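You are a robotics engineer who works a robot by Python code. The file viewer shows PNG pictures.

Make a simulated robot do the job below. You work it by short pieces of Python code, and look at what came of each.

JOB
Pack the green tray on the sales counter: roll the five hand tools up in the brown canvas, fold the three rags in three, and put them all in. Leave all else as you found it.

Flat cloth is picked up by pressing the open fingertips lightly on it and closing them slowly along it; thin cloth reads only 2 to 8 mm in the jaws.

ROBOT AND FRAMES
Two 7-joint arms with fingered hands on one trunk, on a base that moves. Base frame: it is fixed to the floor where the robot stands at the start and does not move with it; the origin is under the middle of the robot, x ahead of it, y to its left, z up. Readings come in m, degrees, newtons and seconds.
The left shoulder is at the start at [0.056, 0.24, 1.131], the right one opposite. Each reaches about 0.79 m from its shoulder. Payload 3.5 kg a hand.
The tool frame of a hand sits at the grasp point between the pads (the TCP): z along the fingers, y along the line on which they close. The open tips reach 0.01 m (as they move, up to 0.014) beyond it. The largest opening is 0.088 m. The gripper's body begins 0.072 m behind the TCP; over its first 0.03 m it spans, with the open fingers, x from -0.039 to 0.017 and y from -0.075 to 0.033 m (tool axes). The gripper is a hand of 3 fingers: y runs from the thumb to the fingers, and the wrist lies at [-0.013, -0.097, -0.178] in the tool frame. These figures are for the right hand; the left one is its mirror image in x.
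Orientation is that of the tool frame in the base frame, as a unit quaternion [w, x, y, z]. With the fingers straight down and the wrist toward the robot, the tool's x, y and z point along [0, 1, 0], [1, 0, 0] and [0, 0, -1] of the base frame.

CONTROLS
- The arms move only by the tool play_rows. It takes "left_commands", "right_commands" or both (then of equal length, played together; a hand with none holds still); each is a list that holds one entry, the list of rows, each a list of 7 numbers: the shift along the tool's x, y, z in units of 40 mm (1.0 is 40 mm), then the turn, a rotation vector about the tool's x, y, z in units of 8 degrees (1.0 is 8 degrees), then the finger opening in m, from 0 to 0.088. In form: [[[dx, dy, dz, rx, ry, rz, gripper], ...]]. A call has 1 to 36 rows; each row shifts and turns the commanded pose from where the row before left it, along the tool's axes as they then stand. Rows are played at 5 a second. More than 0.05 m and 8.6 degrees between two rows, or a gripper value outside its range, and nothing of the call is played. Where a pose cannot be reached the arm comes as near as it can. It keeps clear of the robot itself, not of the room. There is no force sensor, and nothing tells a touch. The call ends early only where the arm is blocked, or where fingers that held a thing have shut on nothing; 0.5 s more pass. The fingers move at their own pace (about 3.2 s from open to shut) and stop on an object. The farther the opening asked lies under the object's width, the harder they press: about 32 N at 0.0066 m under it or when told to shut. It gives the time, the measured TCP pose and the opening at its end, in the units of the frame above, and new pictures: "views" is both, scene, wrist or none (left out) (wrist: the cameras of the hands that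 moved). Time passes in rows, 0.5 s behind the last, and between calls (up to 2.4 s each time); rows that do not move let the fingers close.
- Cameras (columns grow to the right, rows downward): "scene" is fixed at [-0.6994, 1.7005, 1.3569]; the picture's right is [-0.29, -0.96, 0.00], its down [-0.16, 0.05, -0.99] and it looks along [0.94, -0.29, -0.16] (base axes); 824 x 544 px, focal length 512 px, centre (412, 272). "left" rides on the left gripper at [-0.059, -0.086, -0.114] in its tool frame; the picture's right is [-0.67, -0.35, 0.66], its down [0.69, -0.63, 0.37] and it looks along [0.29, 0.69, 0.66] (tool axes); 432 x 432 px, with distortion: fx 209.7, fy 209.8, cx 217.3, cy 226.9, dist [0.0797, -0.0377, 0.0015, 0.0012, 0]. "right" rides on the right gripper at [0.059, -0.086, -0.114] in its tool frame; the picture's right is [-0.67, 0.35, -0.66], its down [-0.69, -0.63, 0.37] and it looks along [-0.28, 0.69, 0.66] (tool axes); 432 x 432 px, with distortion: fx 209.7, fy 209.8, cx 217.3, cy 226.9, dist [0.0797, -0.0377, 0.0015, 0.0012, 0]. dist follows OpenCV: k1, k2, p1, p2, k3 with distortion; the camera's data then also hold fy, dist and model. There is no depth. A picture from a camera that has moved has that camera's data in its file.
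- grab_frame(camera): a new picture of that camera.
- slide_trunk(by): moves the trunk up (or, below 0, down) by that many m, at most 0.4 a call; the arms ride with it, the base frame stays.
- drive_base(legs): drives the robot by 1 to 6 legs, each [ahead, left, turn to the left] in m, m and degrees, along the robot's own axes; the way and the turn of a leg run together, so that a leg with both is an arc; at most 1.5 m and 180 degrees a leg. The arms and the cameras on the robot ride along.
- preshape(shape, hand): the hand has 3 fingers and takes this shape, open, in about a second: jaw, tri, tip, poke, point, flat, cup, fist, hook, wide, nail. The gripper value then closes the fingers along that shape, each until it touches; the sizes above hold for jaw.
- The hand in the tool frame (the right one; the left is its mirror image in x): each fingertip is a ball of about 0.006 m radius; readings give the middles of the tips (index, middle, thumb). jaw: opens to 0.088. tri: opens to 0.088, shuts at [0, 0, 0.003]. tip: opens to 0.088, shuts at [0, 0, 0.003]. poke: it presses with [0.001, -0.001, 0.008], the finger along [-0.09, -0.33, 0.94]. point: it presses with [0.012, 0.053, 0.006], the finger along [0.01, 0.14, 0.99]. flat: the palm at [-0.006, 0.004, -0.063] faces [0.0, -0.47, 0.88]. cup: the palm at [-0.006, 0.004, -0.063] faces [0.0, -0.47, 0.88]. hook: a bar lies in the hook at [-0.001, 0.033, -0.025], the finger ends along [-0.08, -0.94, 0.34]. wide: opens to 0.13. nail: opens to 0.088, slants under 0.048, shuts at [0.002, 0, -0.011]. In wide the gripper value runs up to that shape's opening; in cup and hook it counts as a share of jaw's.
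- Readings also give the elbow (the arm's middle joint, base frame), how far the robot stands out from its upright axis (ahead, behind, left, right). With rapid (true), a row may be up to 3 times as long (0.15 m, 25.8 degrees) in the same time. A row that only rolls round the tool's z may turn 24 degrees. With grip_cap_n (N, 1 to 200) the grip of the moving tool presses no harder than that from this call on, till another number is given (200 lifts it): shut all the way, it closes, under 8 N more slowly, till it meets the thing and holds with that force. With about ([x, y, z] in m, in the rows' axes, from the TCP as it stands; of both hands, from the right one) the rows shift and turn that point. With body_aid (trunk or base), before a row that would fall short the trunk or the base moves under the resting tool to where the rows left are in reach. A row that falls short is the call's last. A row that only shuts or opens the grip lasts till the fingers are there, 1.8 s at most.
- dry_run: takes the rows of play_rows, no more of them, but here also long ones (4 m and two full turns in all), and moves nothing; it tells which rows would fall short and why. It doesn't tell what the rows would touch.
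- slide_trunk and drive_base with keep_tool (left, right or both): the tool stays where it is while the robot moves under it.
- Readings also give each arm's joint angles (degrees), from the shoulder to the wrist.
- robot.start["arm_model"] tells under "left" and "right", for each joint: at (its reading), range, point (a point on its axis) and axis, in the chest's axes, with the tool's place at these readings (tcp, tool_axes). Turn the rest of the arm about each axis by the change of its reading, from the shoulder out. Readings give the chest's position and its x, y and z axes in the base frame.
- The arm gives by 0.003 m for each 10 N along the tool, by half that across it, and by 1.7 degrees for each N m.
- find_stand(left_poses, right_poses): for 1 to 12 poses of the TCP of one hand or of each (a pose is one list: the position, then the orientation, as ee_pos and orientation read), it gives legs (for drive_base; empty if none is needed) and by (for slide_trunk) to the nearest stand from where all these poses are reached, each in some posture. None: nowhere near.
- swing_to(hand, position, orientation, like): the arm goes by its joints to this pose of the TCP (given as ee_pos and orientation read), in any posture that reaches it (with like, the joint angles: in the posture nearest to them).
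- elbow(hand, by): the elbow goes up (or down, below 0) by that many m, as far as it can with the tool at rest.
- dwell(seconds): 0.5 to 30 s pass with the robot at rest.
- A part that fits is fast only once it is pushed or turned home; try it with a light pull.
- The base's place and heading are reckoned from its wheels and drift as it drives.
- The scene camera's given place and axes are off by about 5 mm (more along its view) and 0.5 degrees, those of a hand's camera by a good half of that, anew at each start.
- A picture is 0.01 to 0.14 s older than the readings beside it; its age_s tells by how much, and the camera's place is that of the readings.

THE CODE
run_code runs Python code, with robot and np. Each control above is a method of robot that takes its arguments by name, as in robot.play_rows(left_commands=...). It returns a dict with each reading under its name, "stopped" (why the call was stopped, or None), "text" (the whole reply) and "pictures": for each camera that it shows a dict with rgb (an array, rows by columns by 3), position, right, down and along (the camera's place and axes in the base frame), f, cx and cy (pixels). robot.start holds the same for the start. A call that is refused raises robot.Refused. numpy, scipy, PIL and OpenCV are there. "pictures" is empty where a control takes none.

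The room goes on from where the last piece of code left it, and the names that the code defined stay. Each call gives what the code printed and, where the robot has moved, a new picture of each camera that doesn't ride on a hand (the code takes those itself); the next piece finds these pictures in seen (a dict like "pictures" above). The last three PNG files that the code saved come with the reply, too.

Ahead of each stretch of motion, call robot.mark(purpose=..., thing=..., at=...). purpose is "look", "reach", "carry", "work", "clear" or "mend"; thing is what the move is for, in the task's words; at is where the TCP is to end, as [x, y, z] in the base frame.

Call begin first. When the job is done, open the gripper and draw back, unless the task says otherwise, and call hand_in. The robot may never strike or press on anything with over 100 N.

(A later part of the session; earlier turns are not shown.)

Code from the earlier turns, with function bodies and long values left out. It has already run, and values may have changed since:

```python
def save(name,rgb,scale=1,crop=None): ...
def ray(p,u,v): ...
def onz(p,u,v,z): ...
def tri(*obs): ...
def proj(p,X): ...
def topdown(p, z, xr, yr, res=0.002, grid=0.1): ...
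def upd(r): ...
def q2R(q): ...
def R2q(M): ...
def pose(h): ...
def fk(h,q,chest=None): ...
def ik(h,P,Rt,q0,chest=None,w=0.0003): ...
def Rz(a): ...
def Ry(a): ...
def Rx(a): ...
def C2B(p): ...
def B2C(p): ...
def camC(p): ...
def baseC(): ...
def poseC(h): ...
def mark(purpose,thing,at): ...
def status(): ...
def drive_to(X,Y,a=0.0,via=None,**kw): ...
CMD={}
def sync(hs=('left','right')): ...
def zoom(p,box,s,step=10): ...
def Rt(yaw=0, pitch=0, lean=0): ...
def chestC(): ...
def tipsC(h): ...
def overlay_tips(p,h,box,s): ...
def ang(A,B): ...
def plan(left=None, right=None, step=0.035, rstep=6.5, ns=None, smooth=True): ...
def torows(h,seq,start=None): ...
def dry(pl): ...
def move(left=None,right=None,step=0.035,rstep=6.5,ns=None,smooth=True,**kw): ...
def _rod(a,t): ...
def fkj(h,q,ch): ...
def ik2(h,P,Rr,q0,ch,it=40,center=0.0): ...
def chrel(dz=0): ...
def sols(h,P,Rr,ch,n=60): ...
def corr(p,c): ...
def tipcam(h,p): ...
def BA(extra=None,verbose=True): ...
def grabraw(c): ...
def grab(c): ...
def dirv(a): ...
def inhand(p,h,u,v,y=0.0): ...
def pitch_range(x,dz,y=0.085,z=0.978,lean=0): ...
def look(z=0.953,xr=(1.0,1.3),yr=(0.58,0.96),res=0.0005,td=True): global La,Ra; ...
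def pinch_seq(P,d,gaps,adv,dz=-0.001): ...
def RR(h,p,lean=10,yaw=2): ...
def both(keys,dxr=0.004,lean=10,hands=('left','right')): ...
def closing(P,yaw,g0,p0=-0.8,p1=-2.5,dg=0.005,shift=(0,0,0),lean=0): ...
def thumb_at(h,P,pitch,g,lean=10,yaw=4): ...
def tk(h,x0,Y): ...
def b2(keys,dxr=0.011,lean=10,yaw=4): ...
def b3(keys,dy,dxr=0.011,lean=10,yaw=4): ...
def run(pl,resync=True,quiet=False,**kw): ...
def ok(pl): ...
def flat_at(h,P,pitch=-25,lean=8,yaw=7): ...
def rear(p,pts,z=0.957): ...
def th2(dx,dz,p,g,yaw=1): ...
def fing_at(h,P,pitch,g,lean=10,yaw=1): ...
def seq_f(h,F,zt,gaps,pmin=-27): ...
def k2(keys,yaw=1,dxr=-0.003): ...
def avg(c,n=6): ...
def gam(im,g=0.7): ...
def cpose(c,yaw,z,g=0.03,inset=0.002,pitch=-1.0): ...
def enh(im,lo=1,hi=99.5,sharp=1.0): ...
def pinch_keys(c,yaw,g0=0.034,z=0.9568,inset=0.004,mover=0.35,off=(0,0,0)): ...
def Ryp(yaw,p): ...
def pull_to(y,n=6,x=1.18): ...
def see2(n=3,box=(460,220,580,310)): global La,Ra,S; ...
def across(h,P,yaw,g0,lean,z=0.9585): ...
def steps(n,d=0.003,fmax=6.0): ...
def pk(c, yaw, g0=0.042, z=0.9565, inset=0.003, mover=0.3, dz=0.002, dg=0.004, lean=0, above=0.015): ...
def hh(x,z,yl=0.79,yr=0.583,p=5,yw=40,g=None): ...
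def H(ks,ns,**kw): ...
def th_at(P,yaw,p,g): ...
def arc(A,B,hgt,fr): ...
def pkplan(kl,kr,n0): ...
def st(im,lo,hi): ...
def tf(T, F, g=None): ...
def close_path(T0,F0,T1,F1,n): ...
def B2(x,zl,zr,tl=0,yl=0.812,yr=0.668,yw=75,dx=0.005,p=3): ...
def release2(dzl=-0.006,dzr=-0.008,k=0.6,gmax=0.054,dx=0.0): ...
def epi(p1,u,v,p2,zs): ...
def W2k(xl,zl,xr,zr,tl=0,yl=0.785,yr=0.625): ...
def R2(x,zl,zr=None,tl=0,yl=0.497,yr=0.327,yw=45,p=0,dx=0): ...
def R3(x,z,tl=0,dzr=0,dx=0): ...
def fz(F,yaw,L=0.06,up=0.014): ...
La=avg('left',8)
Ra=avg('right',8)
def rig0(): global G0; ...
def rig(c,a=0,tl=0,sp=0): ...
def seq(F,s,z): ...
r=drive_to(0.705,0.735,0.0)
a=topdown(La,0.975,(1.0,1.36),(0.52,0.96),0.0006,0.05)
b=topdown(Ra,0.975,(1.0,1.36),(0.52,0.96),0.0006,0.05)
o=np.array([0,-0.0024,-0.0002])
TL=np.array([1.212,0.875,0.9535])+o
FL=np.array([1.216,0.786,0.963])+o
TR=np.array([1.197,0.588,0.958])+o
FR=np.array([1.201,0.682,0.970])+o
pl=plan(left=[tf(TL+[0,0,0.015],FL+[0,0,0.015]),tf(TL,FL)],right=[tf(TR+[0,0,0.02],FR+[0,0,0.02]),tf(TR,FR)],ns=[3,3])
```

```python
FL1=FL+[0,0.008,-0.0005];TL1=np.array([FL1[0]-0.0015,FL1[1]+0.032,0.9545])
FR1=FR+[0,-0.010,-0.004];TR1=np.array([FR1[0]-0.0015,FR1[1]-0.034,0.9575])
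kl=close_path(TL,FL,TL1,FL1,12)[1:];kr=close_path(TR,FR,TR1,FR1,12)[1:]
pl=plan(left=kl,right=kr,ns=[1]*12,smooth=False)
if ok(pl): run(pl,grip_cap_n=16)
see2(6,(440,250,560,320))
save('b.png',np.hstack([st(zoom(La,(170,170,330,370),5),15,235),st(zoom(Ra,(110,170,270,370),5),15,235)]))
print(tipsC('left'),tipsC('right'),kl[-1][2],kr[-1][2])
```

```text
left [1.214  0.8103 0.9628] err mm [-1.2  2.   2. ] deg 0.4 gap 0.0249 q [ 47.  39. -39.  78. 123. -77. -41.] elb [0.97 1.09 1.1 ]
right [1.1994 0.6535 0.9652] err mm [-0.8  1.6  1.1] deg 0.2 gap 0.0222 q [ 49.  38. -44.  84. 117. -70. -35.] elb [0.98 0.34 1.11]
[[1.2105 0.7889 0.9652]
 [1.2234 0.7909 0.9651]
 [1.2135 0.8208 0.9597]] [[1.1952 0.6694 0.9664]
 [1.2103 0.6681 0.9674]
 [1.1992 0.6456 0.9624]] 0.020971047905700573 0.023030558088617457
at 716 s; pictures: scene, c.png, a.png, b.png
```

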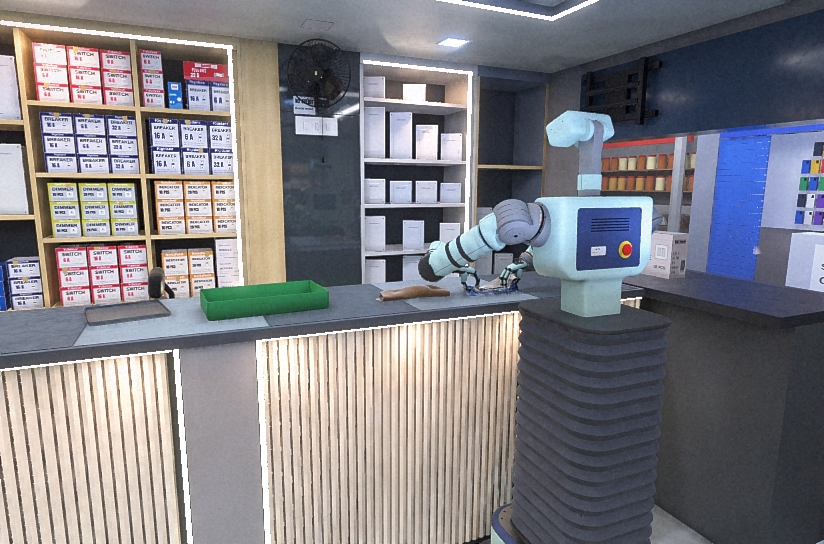

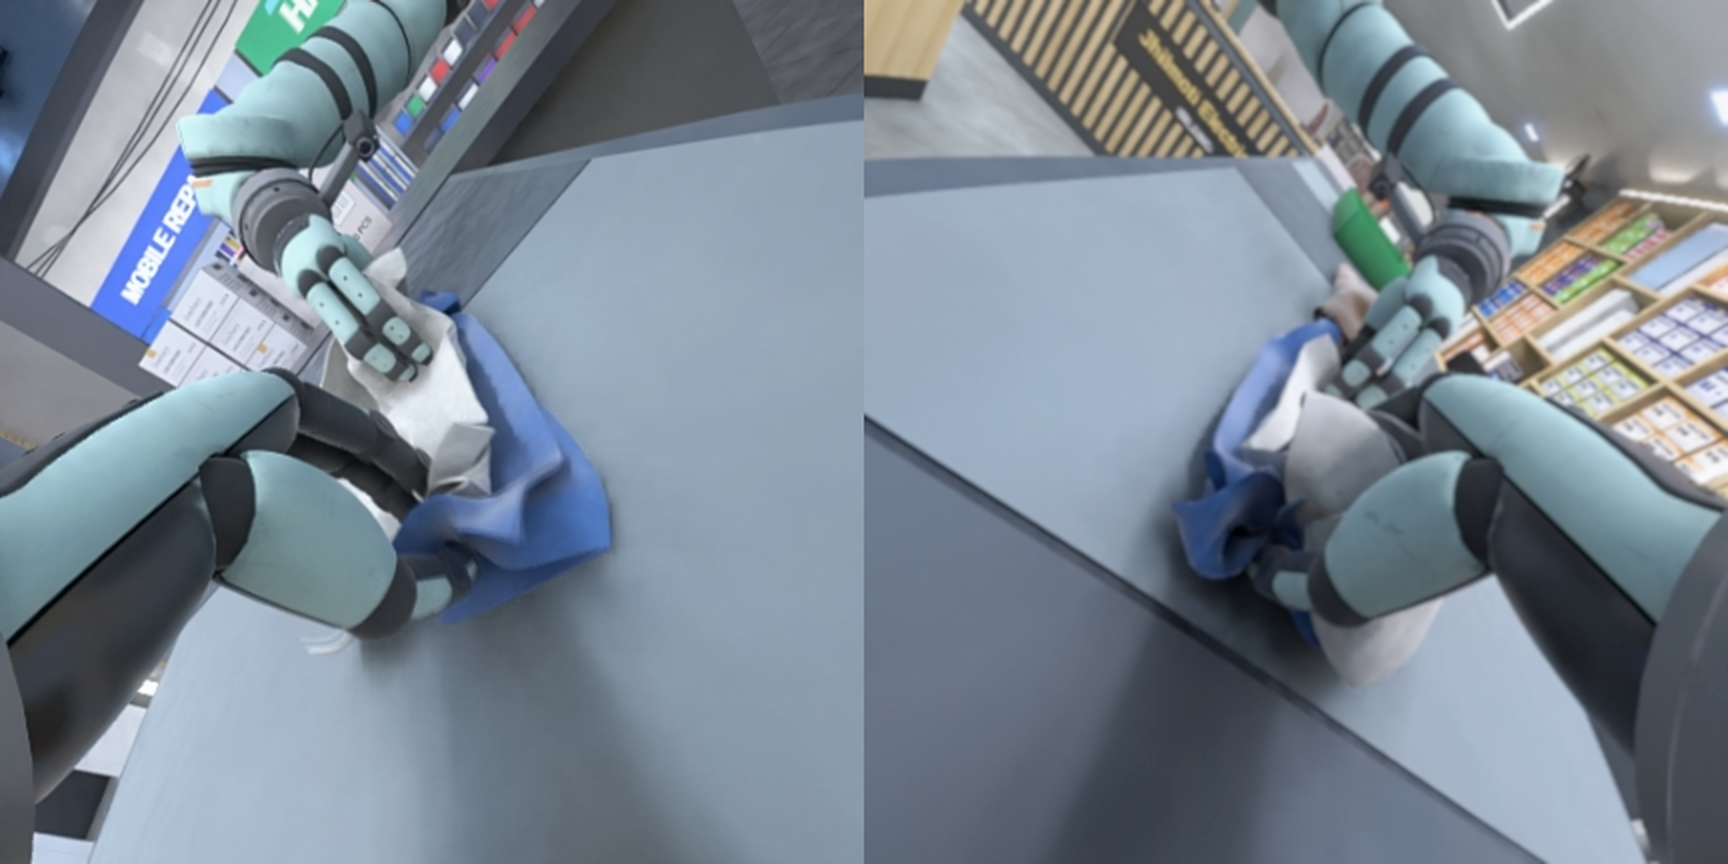

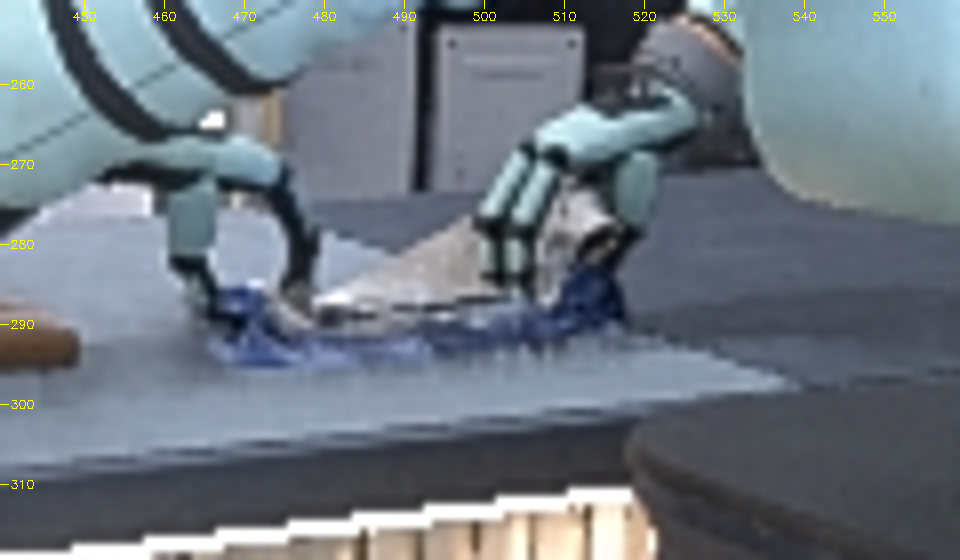

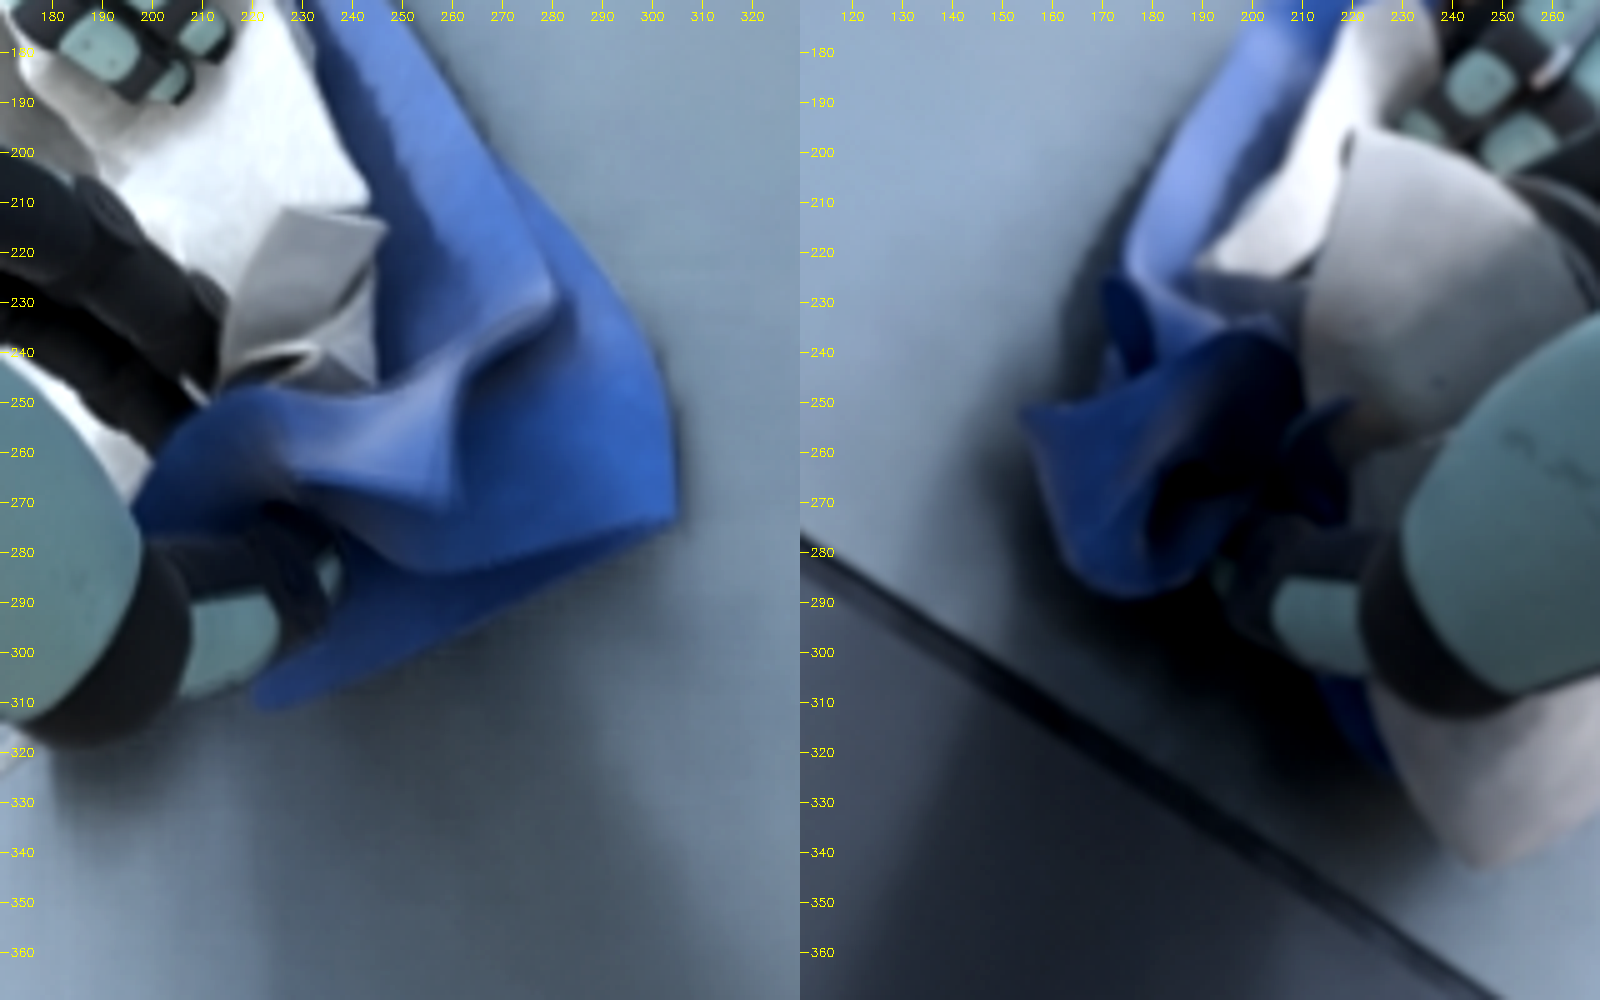

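```python
mark('carry','folded blue and white rags: lift',[1.214,0.81,1.01])
PL=CMD['left'][0].copy();PR=CMD['right'][0].copy()
pl=plan(left=[(None,None,0.0),(PL+[0,0,0.045],None,None)],right=[(None,None,0.0),(PR+[0,0,0.045],None,None)],ns=[4,5],smooth=False)
if ok(pl): run(pl,grip_cap_n=18)
see2(6,(440,245,560,320))
save('b.png',np.hstack([st(zoom(La,(170,170,330,370),5),15,235),st(zoom(Ra,(110,170,270,370),5),15,235)]))
```

```text
left [1.2145 0.8087 1.0054] err mm [-0.7  0.4 -0.4] deg 0.2 gap 0.0066 q [ 50.  41. -38.  82. 125. -79. -35.] elb [0.97 1.1  1.12]
right [1.1992 0.6561 1.0089] err mm [-1.   4.2 -0.2] deg 0.3 gap 0.0156 q [ 52.  40. -44.  88. 119. -71. -29.] elb [0.99 0.33 1.13]
at 723 s; pictures: scene, c.png, a.png, b.png
```

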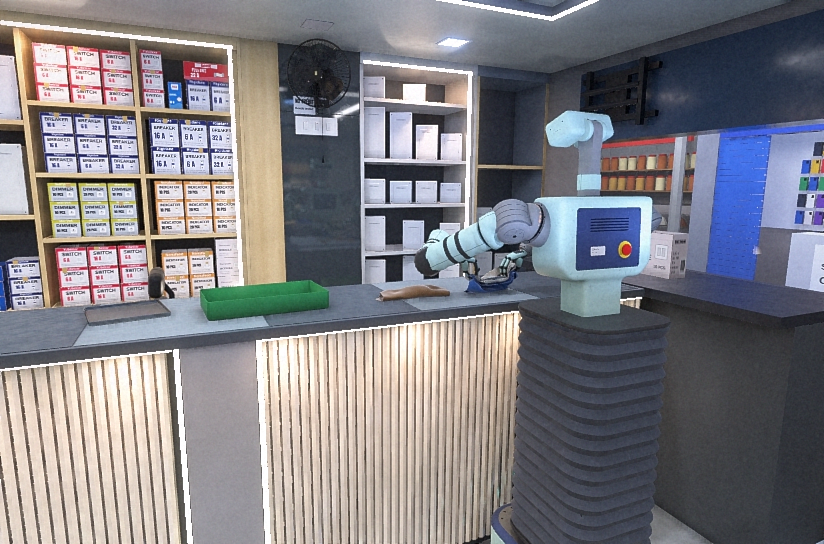

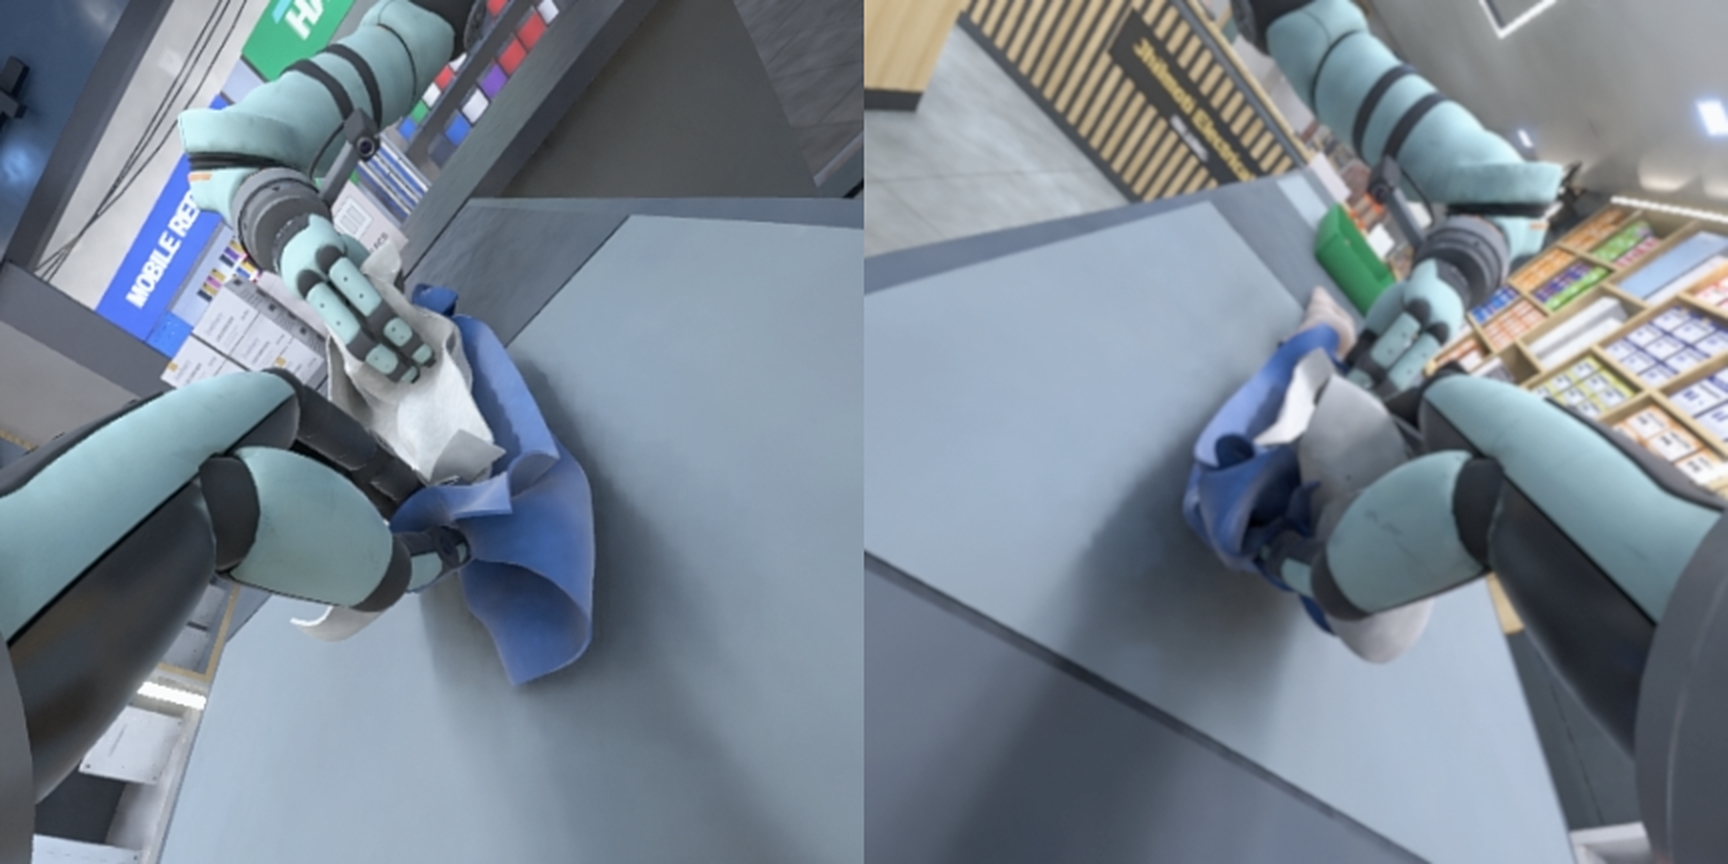

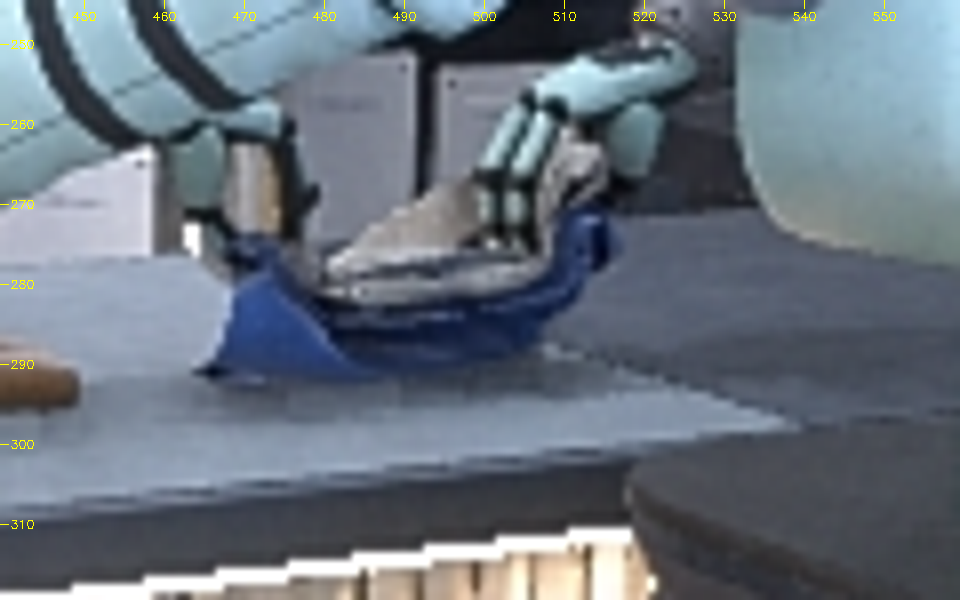

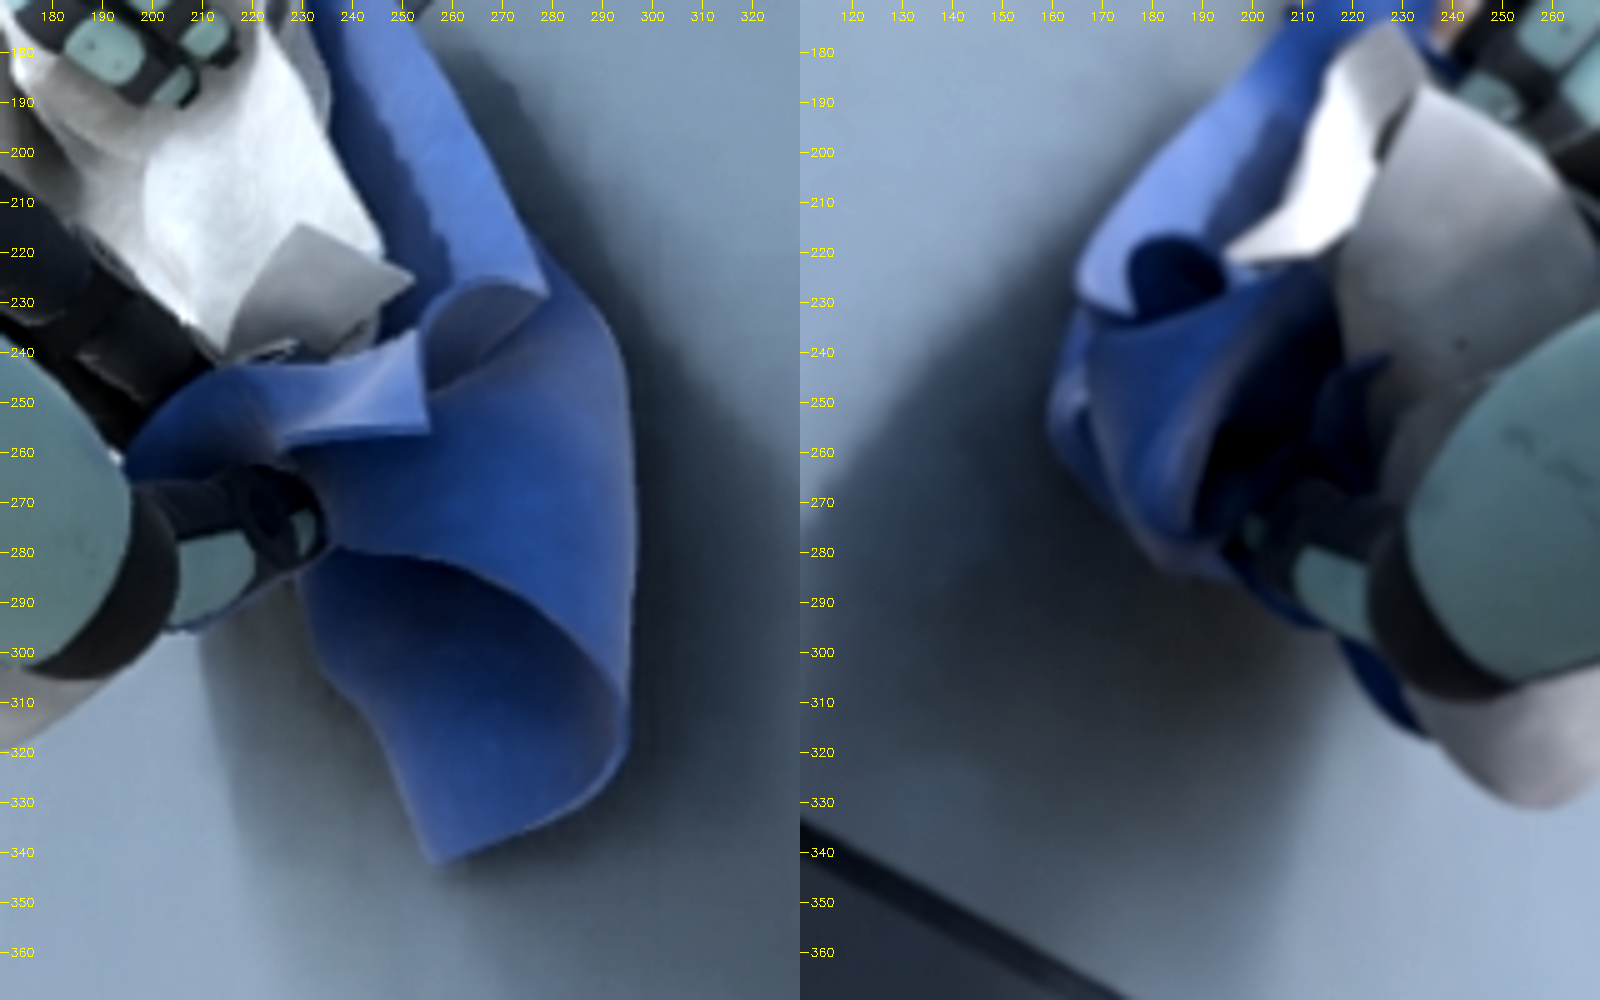

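```python
mark('carry','folded blue and white rags: to the green tray',[1.24,1.65,1.15])
PL=CMD['left'][0].copy();PR=CMD['right'][0].copy()
pl=plan(left=[([1.222,PL[1]-0.0035,1.05],None,None),([1.24,PL[1]-0.0035,1.14],None,None)],right=[([1.207,PR[1],1.053],None,None),([1.225,PR[1],1.143],None,None)],ns=[2,3])
if ok(pl): run(pl)
c=rig0();print(c,G0['left'][0],G0['right'][0])
b=baseC()
for X,tl in((1.36,-8),(1.37,-12),(1.35,-5)):
    ks=[rig([X-0.02,b[1],1.10],6,tl),rig([X,b[1],1.05],9,tl),rig([1.315,b[1],0.975],9,-2)]
    pl=plan(left=[k[0] for k in ks],right=[k[1] for k in ks],ns=[4,3,5]);print(X,tl,ok(pl))
see2(4,(440,215,560,320))
```

```text
left [1.2392 0.8062 1.1392] err mm [-0.8  1.4 -0.8] deg 0.2 gap 0.0066 q [ 66.  45. -38.  79. 136. -88. -23.] elb [1.01 1.09 1.2 ]
right [1.2238 0.6553 1.1424] err mm [-1.2  3.3 -0.6] deg 0.4 gap 0.0156 q [ 68.  44. -42.  84. 131. -81. -18.] elb [1.02 0.33 1.2 ]
[1.2325 0.7284 1.1415] [ 0.0075  0.0764 -0.0015] [-0.0075 -0.0764  0.0015]
DRY 12 rows: right hand would fall short: row 5, 6, 7 (row 5: the arm is stretched; short by 0.009 m and 0.0 degrees; the last pose is in reach with the trunk moved by -0.15 m; with body_aid the robot looks for a place from which the rows are in reach)
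1.36 -8 False
DRY 12 rows: right hand would fall short: row 5, 6, 7, 8 (row 5: the arm is stretched; short by 0.009 m and 0.0 degrees; the last pose is in reach with the trunk moved by -0.15 m; with body_aid the robot looks for a place from which the rows are in reach)
1.37 -12 False
DRY 12 rows: right hand would fall short: row 5, 6, 7 (row 5: the arm is stretched; short by 0.005 m and 0.0 degrees; the last pose is in reach with the trunk moved by -0.15 m; with body_aid the robot looks for a place from which the rows are in reach)
1.35 -5 False
at 725 s; pictures: scene, c.png, a.png
```

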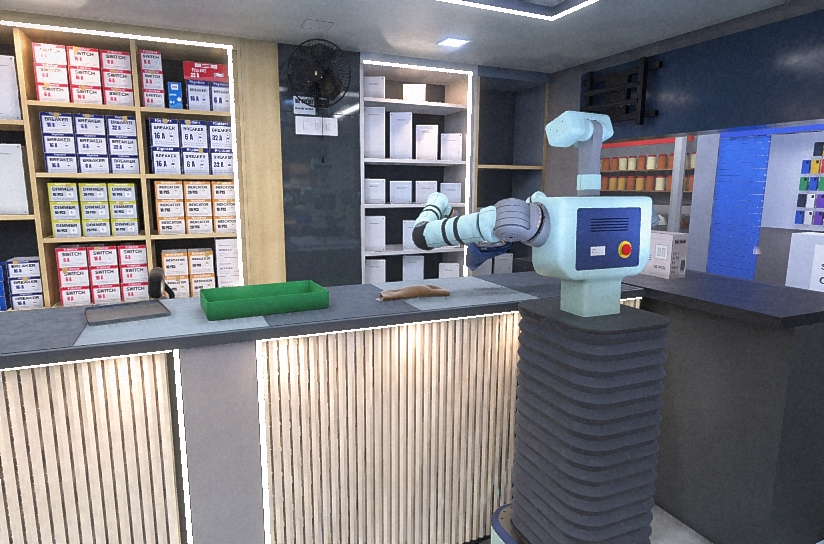

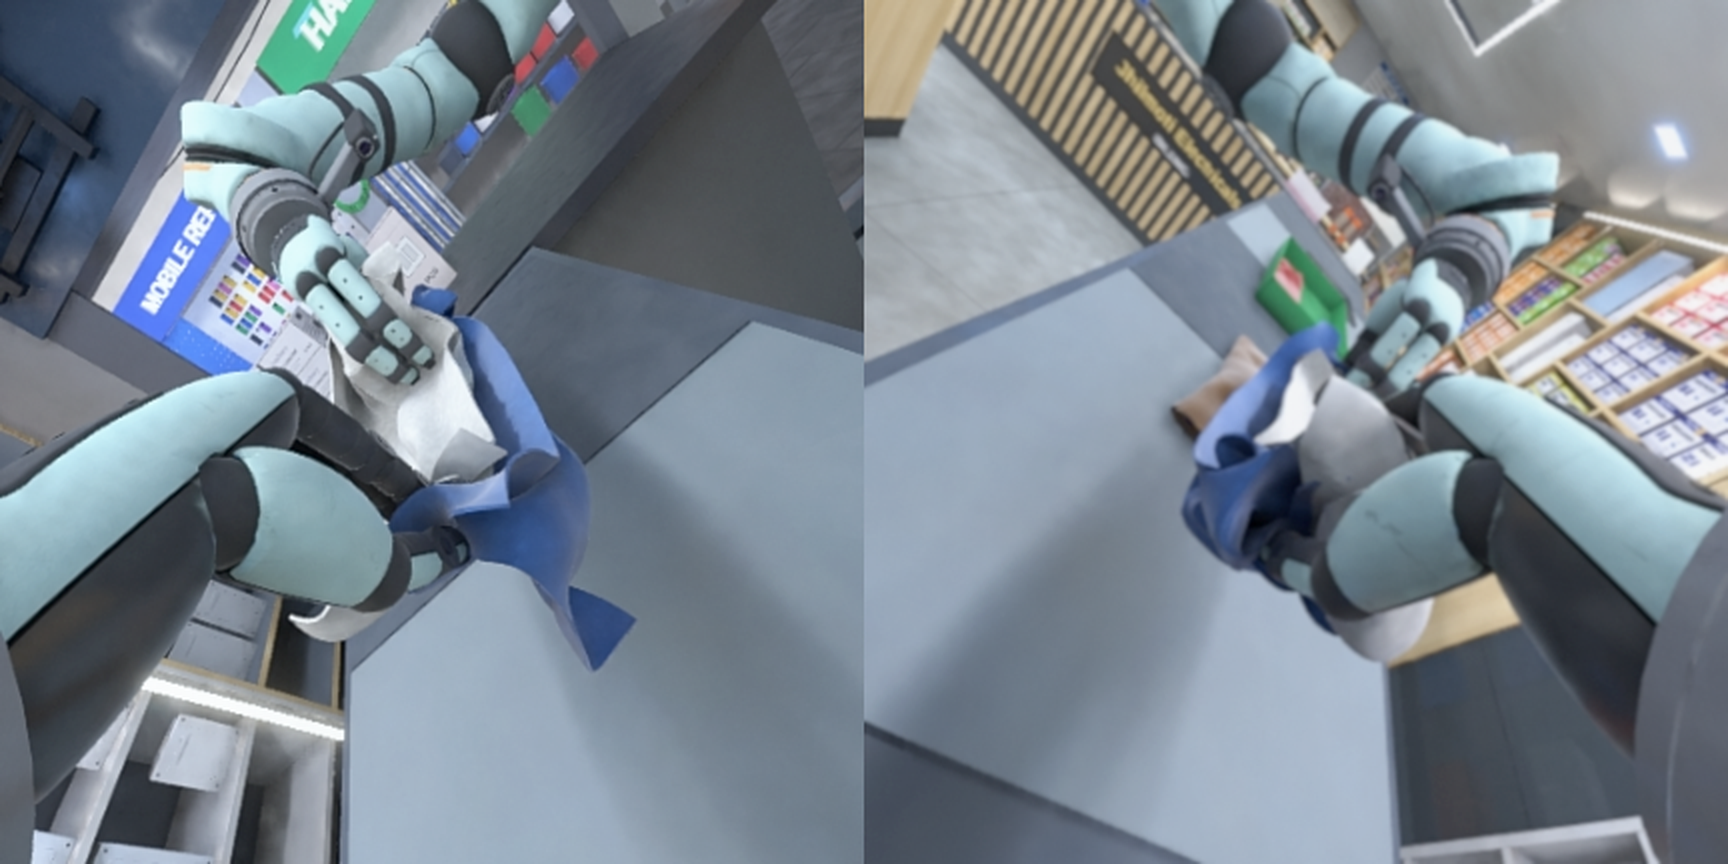

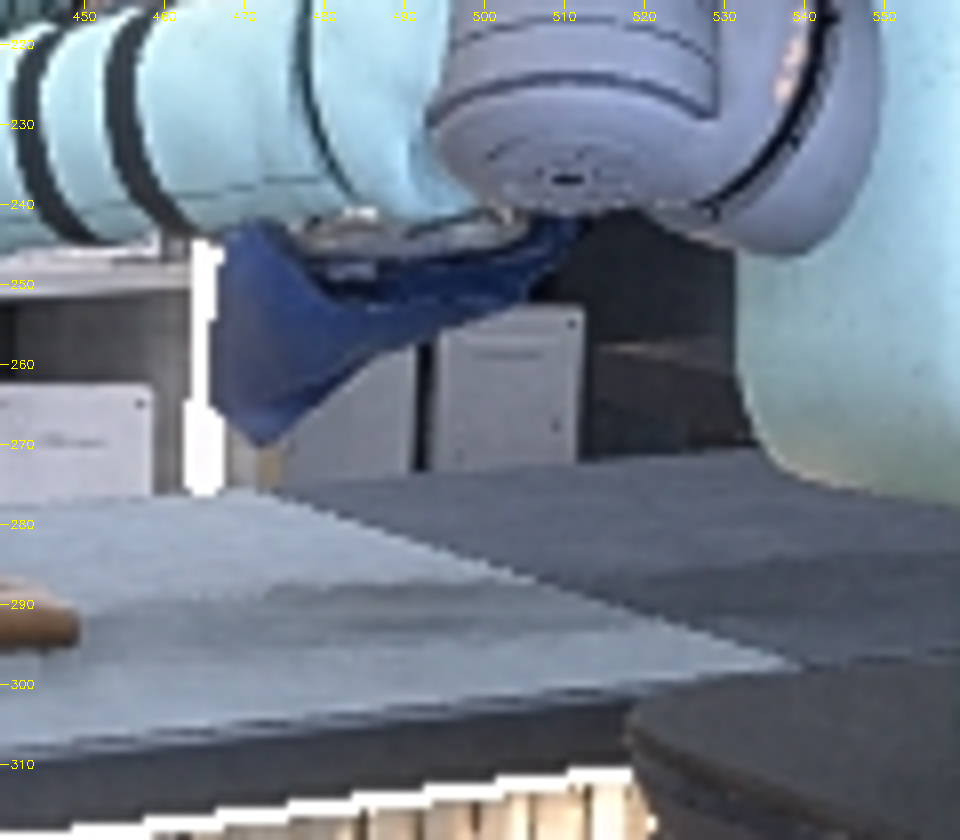

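```python
print(onz(La,635/2,620/2,1.02),onz(La,596/2,668/2,1.045))
r=H([rig([1.25,0.7284,1.165],0,0)],[2])
r=drive_to(0.70,1.585,0.0);print(r['stopped'],baseC())
see2(4,None)
a=topdown(La,1.008,(1.05,1.5),(1.28,1.85),0.0008,0.05);b=topdown(Ra,1.008,(1.05,1.5),(1.28,1.85),0.0008,0.05)
save('b.png',np.hstack([np.array(a),np.array(b)]));status()
```

```text
[1.2301 0.7977 1.02  ] [1.2484 0.8198 1.045 ]
left [1.2562 0.8063 1.1634] err mm [-1.3  1.5 -0.1] deg 0.2 gap 0.0063 q [ 71.  43. -38.  72. 138. -92. -23.] elb [1.02 1.08 1.22]
right [1.2414 0.656  1.1661] err mm [-1.1  4.  -0.4] deg 0.3 gap 0.0153 q [ 72.  42. -42.  78. 134. -85. -19.] elb [1.03 0.35 1.22]
None [0.704  1.6146 0.05  ]
t 732.9 stopped None baseC [0.704  1.6146 0.05  ] chest [0.6922 1.6142 1.2525] trunk [-0.328, 0.127] out [0.61, 0.26, 0.44, 0.44]
  left [1.2507 1.7087 1.1634] y [ 0.03 -0.96  0.27] z [ 0.01 -0.27 -0.96] gap 0.0063 [70.7, 43.2, -38.1, 72.0, 138.2, -91.8, -23.3] elb [1.016 1.983 1.219]
  right [1.2338 1.5586 1.1663] y [0.05 0.96 0.26] z [ 0.01  0.26 -0.96] gap 0.0132 [72.2, 42.3, -41.7, 78.2, 133.8, -84.6, -18.7] elb [1.019 1.253 1.222]
at 733 s; pictures: scene, c.png, b.png
```

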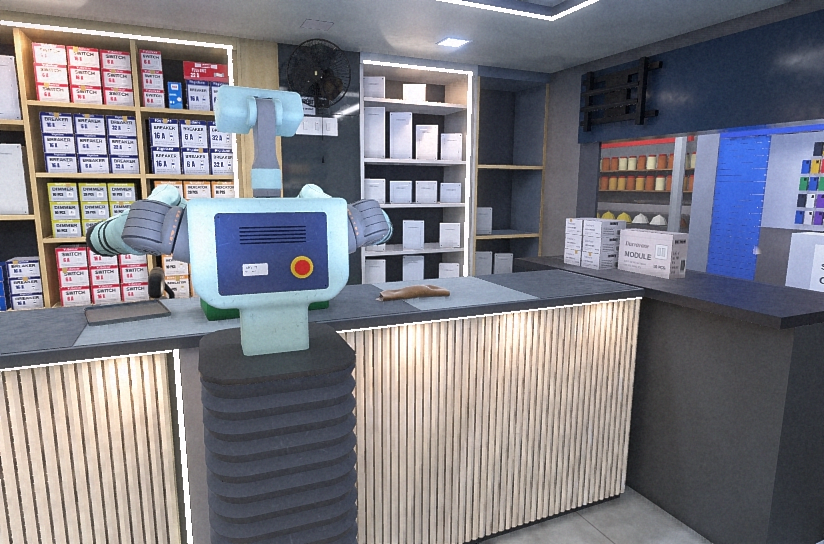

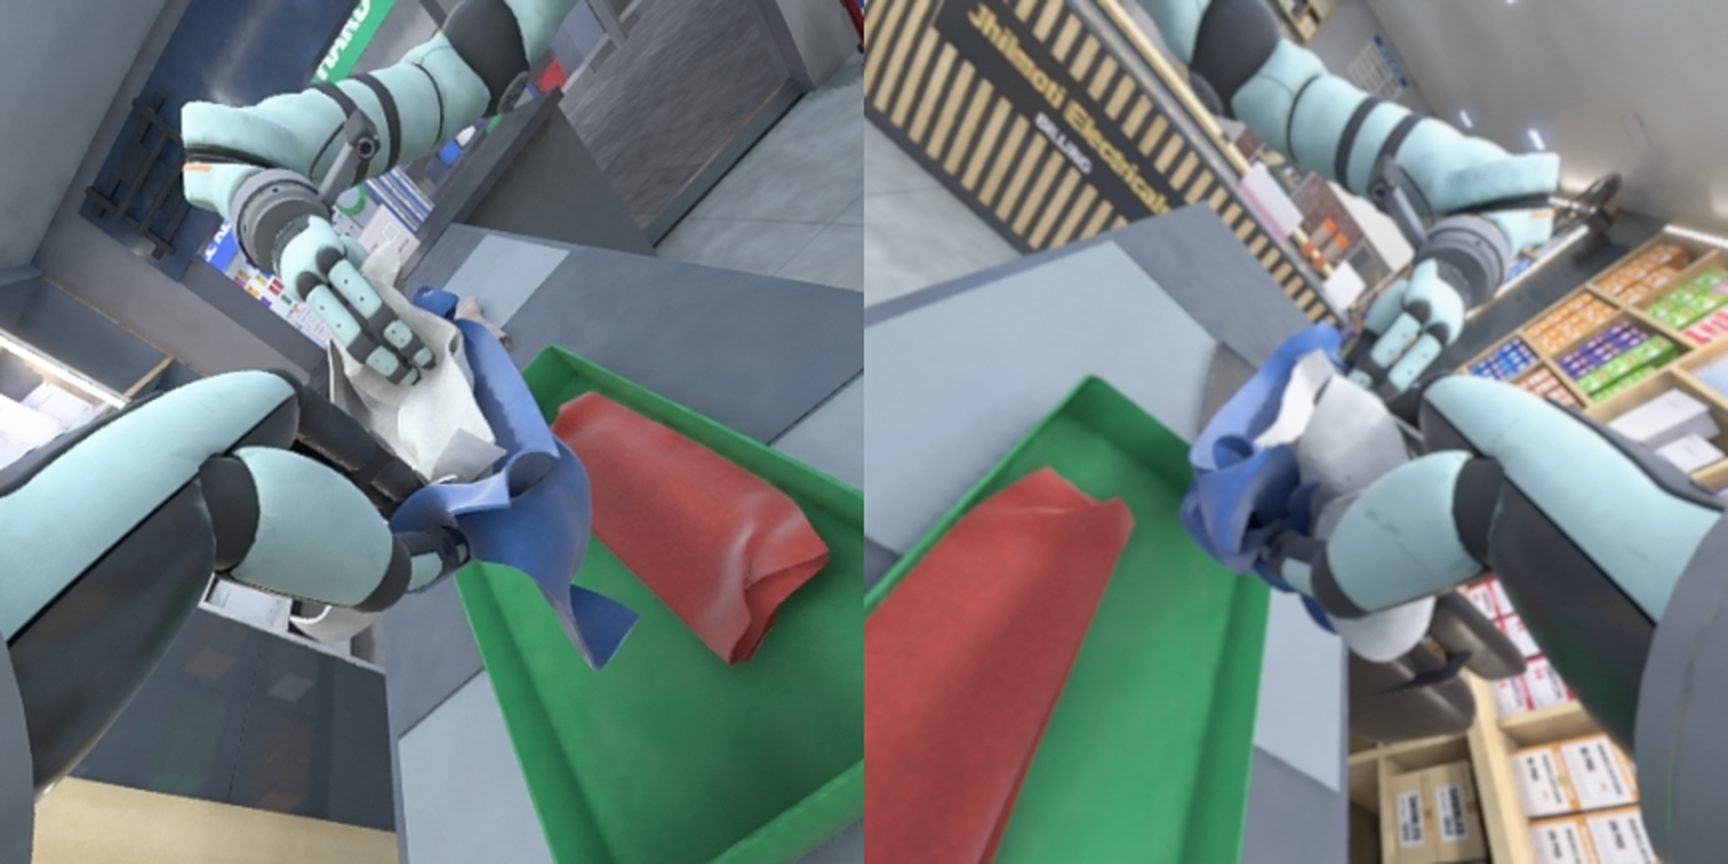

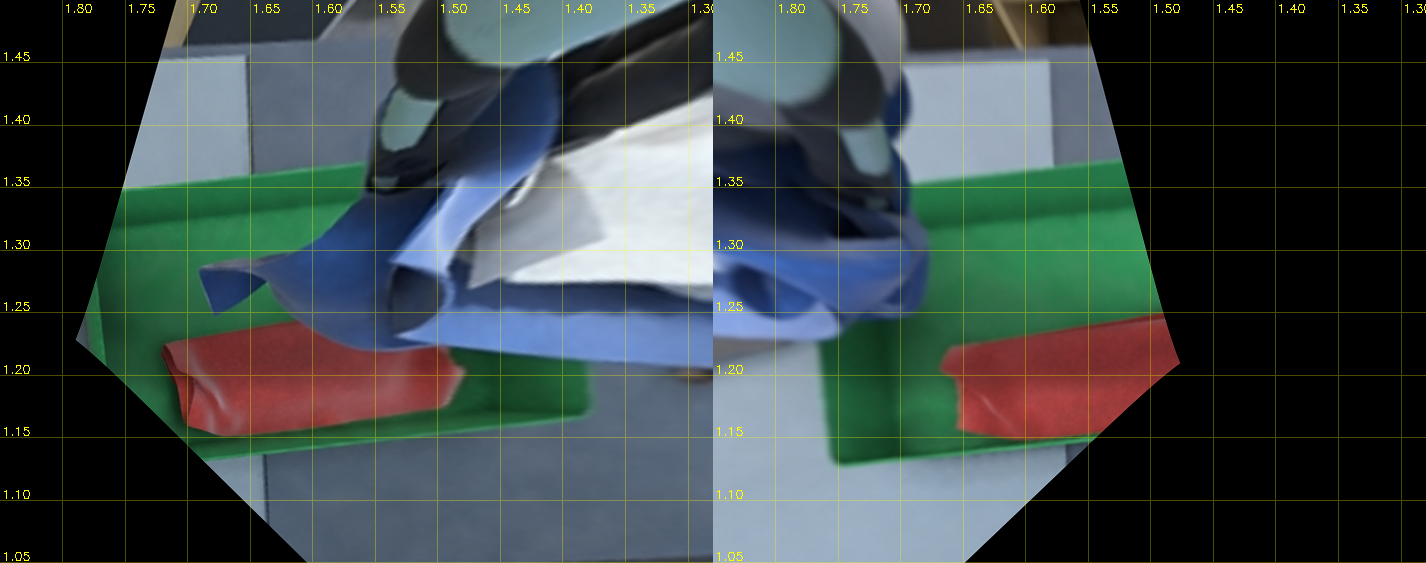

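```python
rig0()
RLs,RRs=G0['left'][1],G0['right'][1];D0=np.linalg.norm(G0['left'][0]-G0['right'][0]);print(D0)
def two(PL,xr,a=0,tl=0,dz=0.003):
    PL=np.array(PL,float);dy=np.sqrt(D0**2-(PL[0]-xr)**2);Q=Rz(a)@Ry(tl)
    return ((PL,Q@RLs,None),(np.array([xr,PL[1]-dy,PL[2]+dz]),Q@RRs,None))
mark('carry','folded blue and white rags: into the green tray',[1.297,1.658,0.972])
ks=[two([1.345,1.675,1.125],1.305,2,-8),two([1.366,1.668,1.078],1.322,2,-10),two([1.333,1.664,1.04],1.315,4,-6)]
r=H(ks,[4,3,3])
see2(4,None)
```

```text
0.15112785977443088
DRY 10 rows: left hand would fall short: row 6 (row 6: the arm is stretched; short by 0.01 m and 0.0 degrees; another posture of the arm reaches the last pose; with body_aid the robot looks for a place from which the rows are in reach)
at 733 s; pictures: scene, c.png
```

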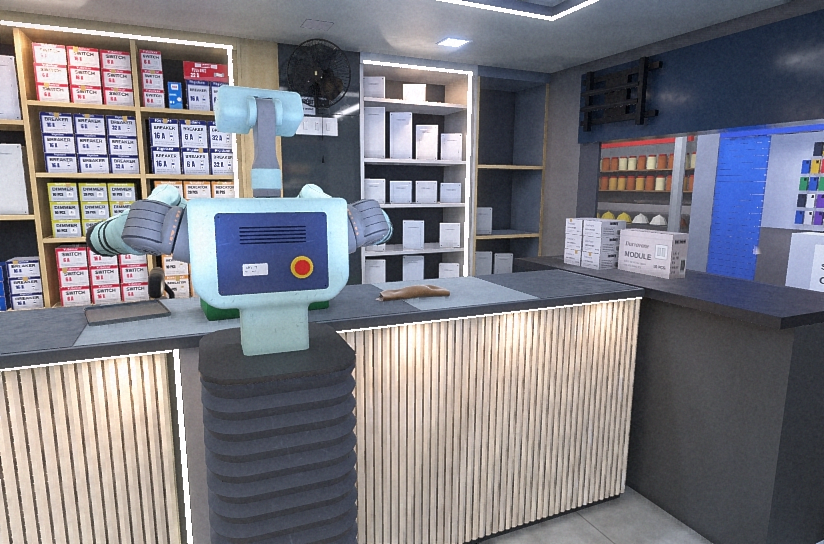

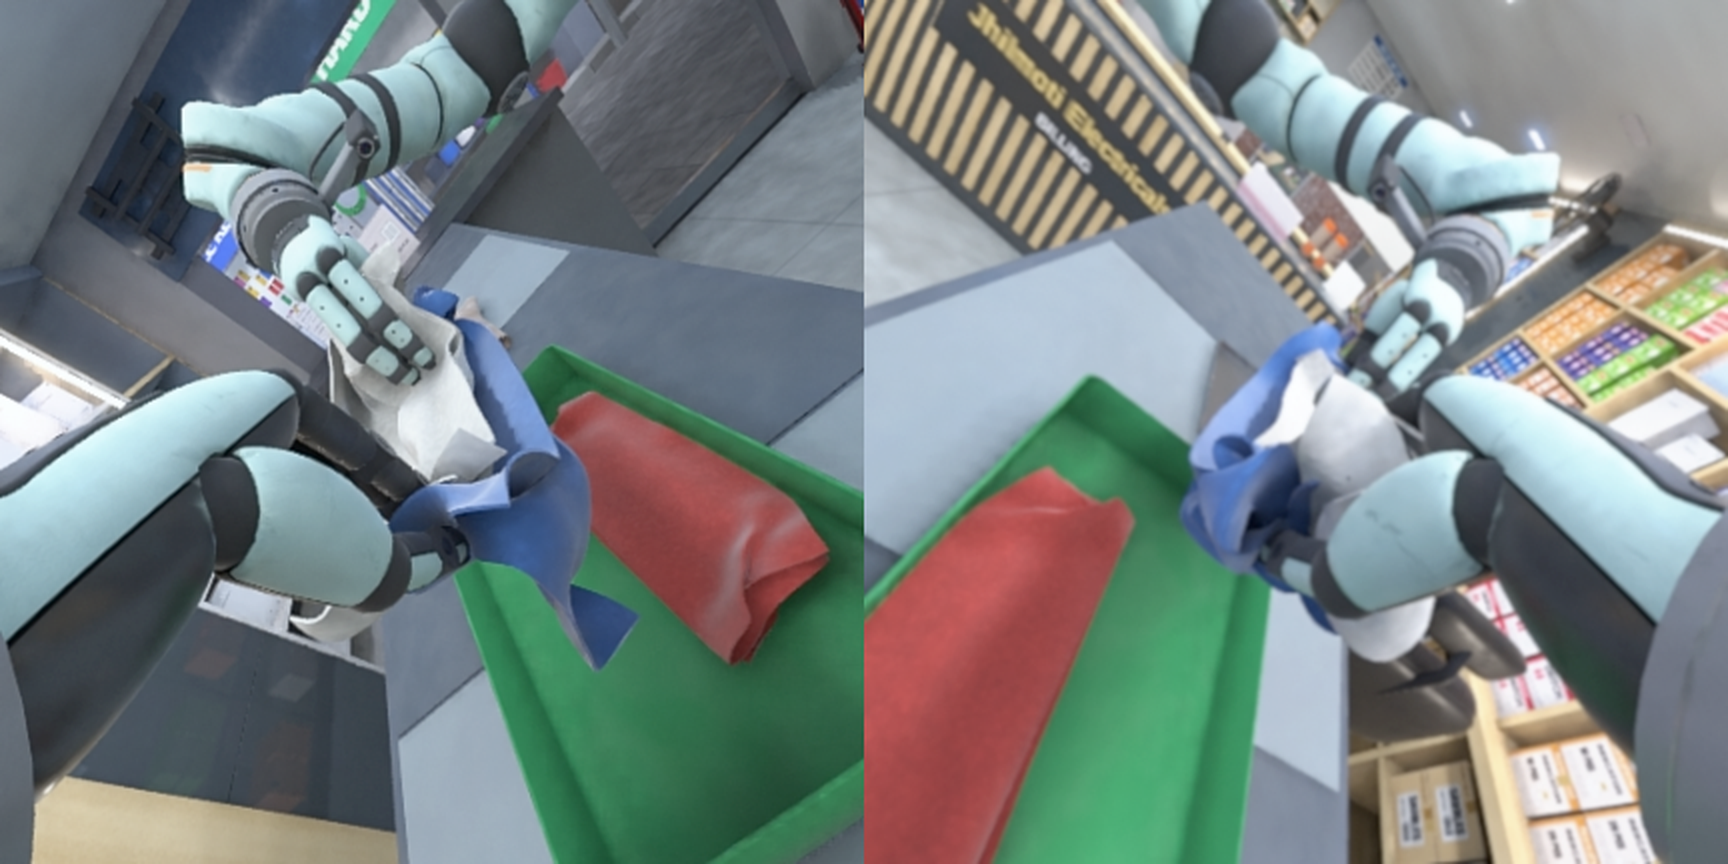

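```python
ks=[two([1.338,1.675,1.125],1.30,4,-10),two([1.356,1.668,1.078],1.32,4,-14),two([1.325,1.664,1.04],1.313,5,-8)]
r=H(ks,[4,3,3])
see2(4,None)
```

```text
left [1.3248 1.6641 1.0394] err mm [-0.2  0.1 -0.6] deg 0.3 gap 0.0063 q [ 67.  26. -37.  50. 119. -77. -47.] elb [1.03 1.91 1.17]
right [1.3129 1.5158 1.0421] err mm [-0.1  2.5 -0.9] deg 0.2 gap 0.0105 q [ 68.  29. -36.  45. 131. -91. -54.] elb [1.03 1.31 1.18]
at 736 s; pictures: scene, c.png
```

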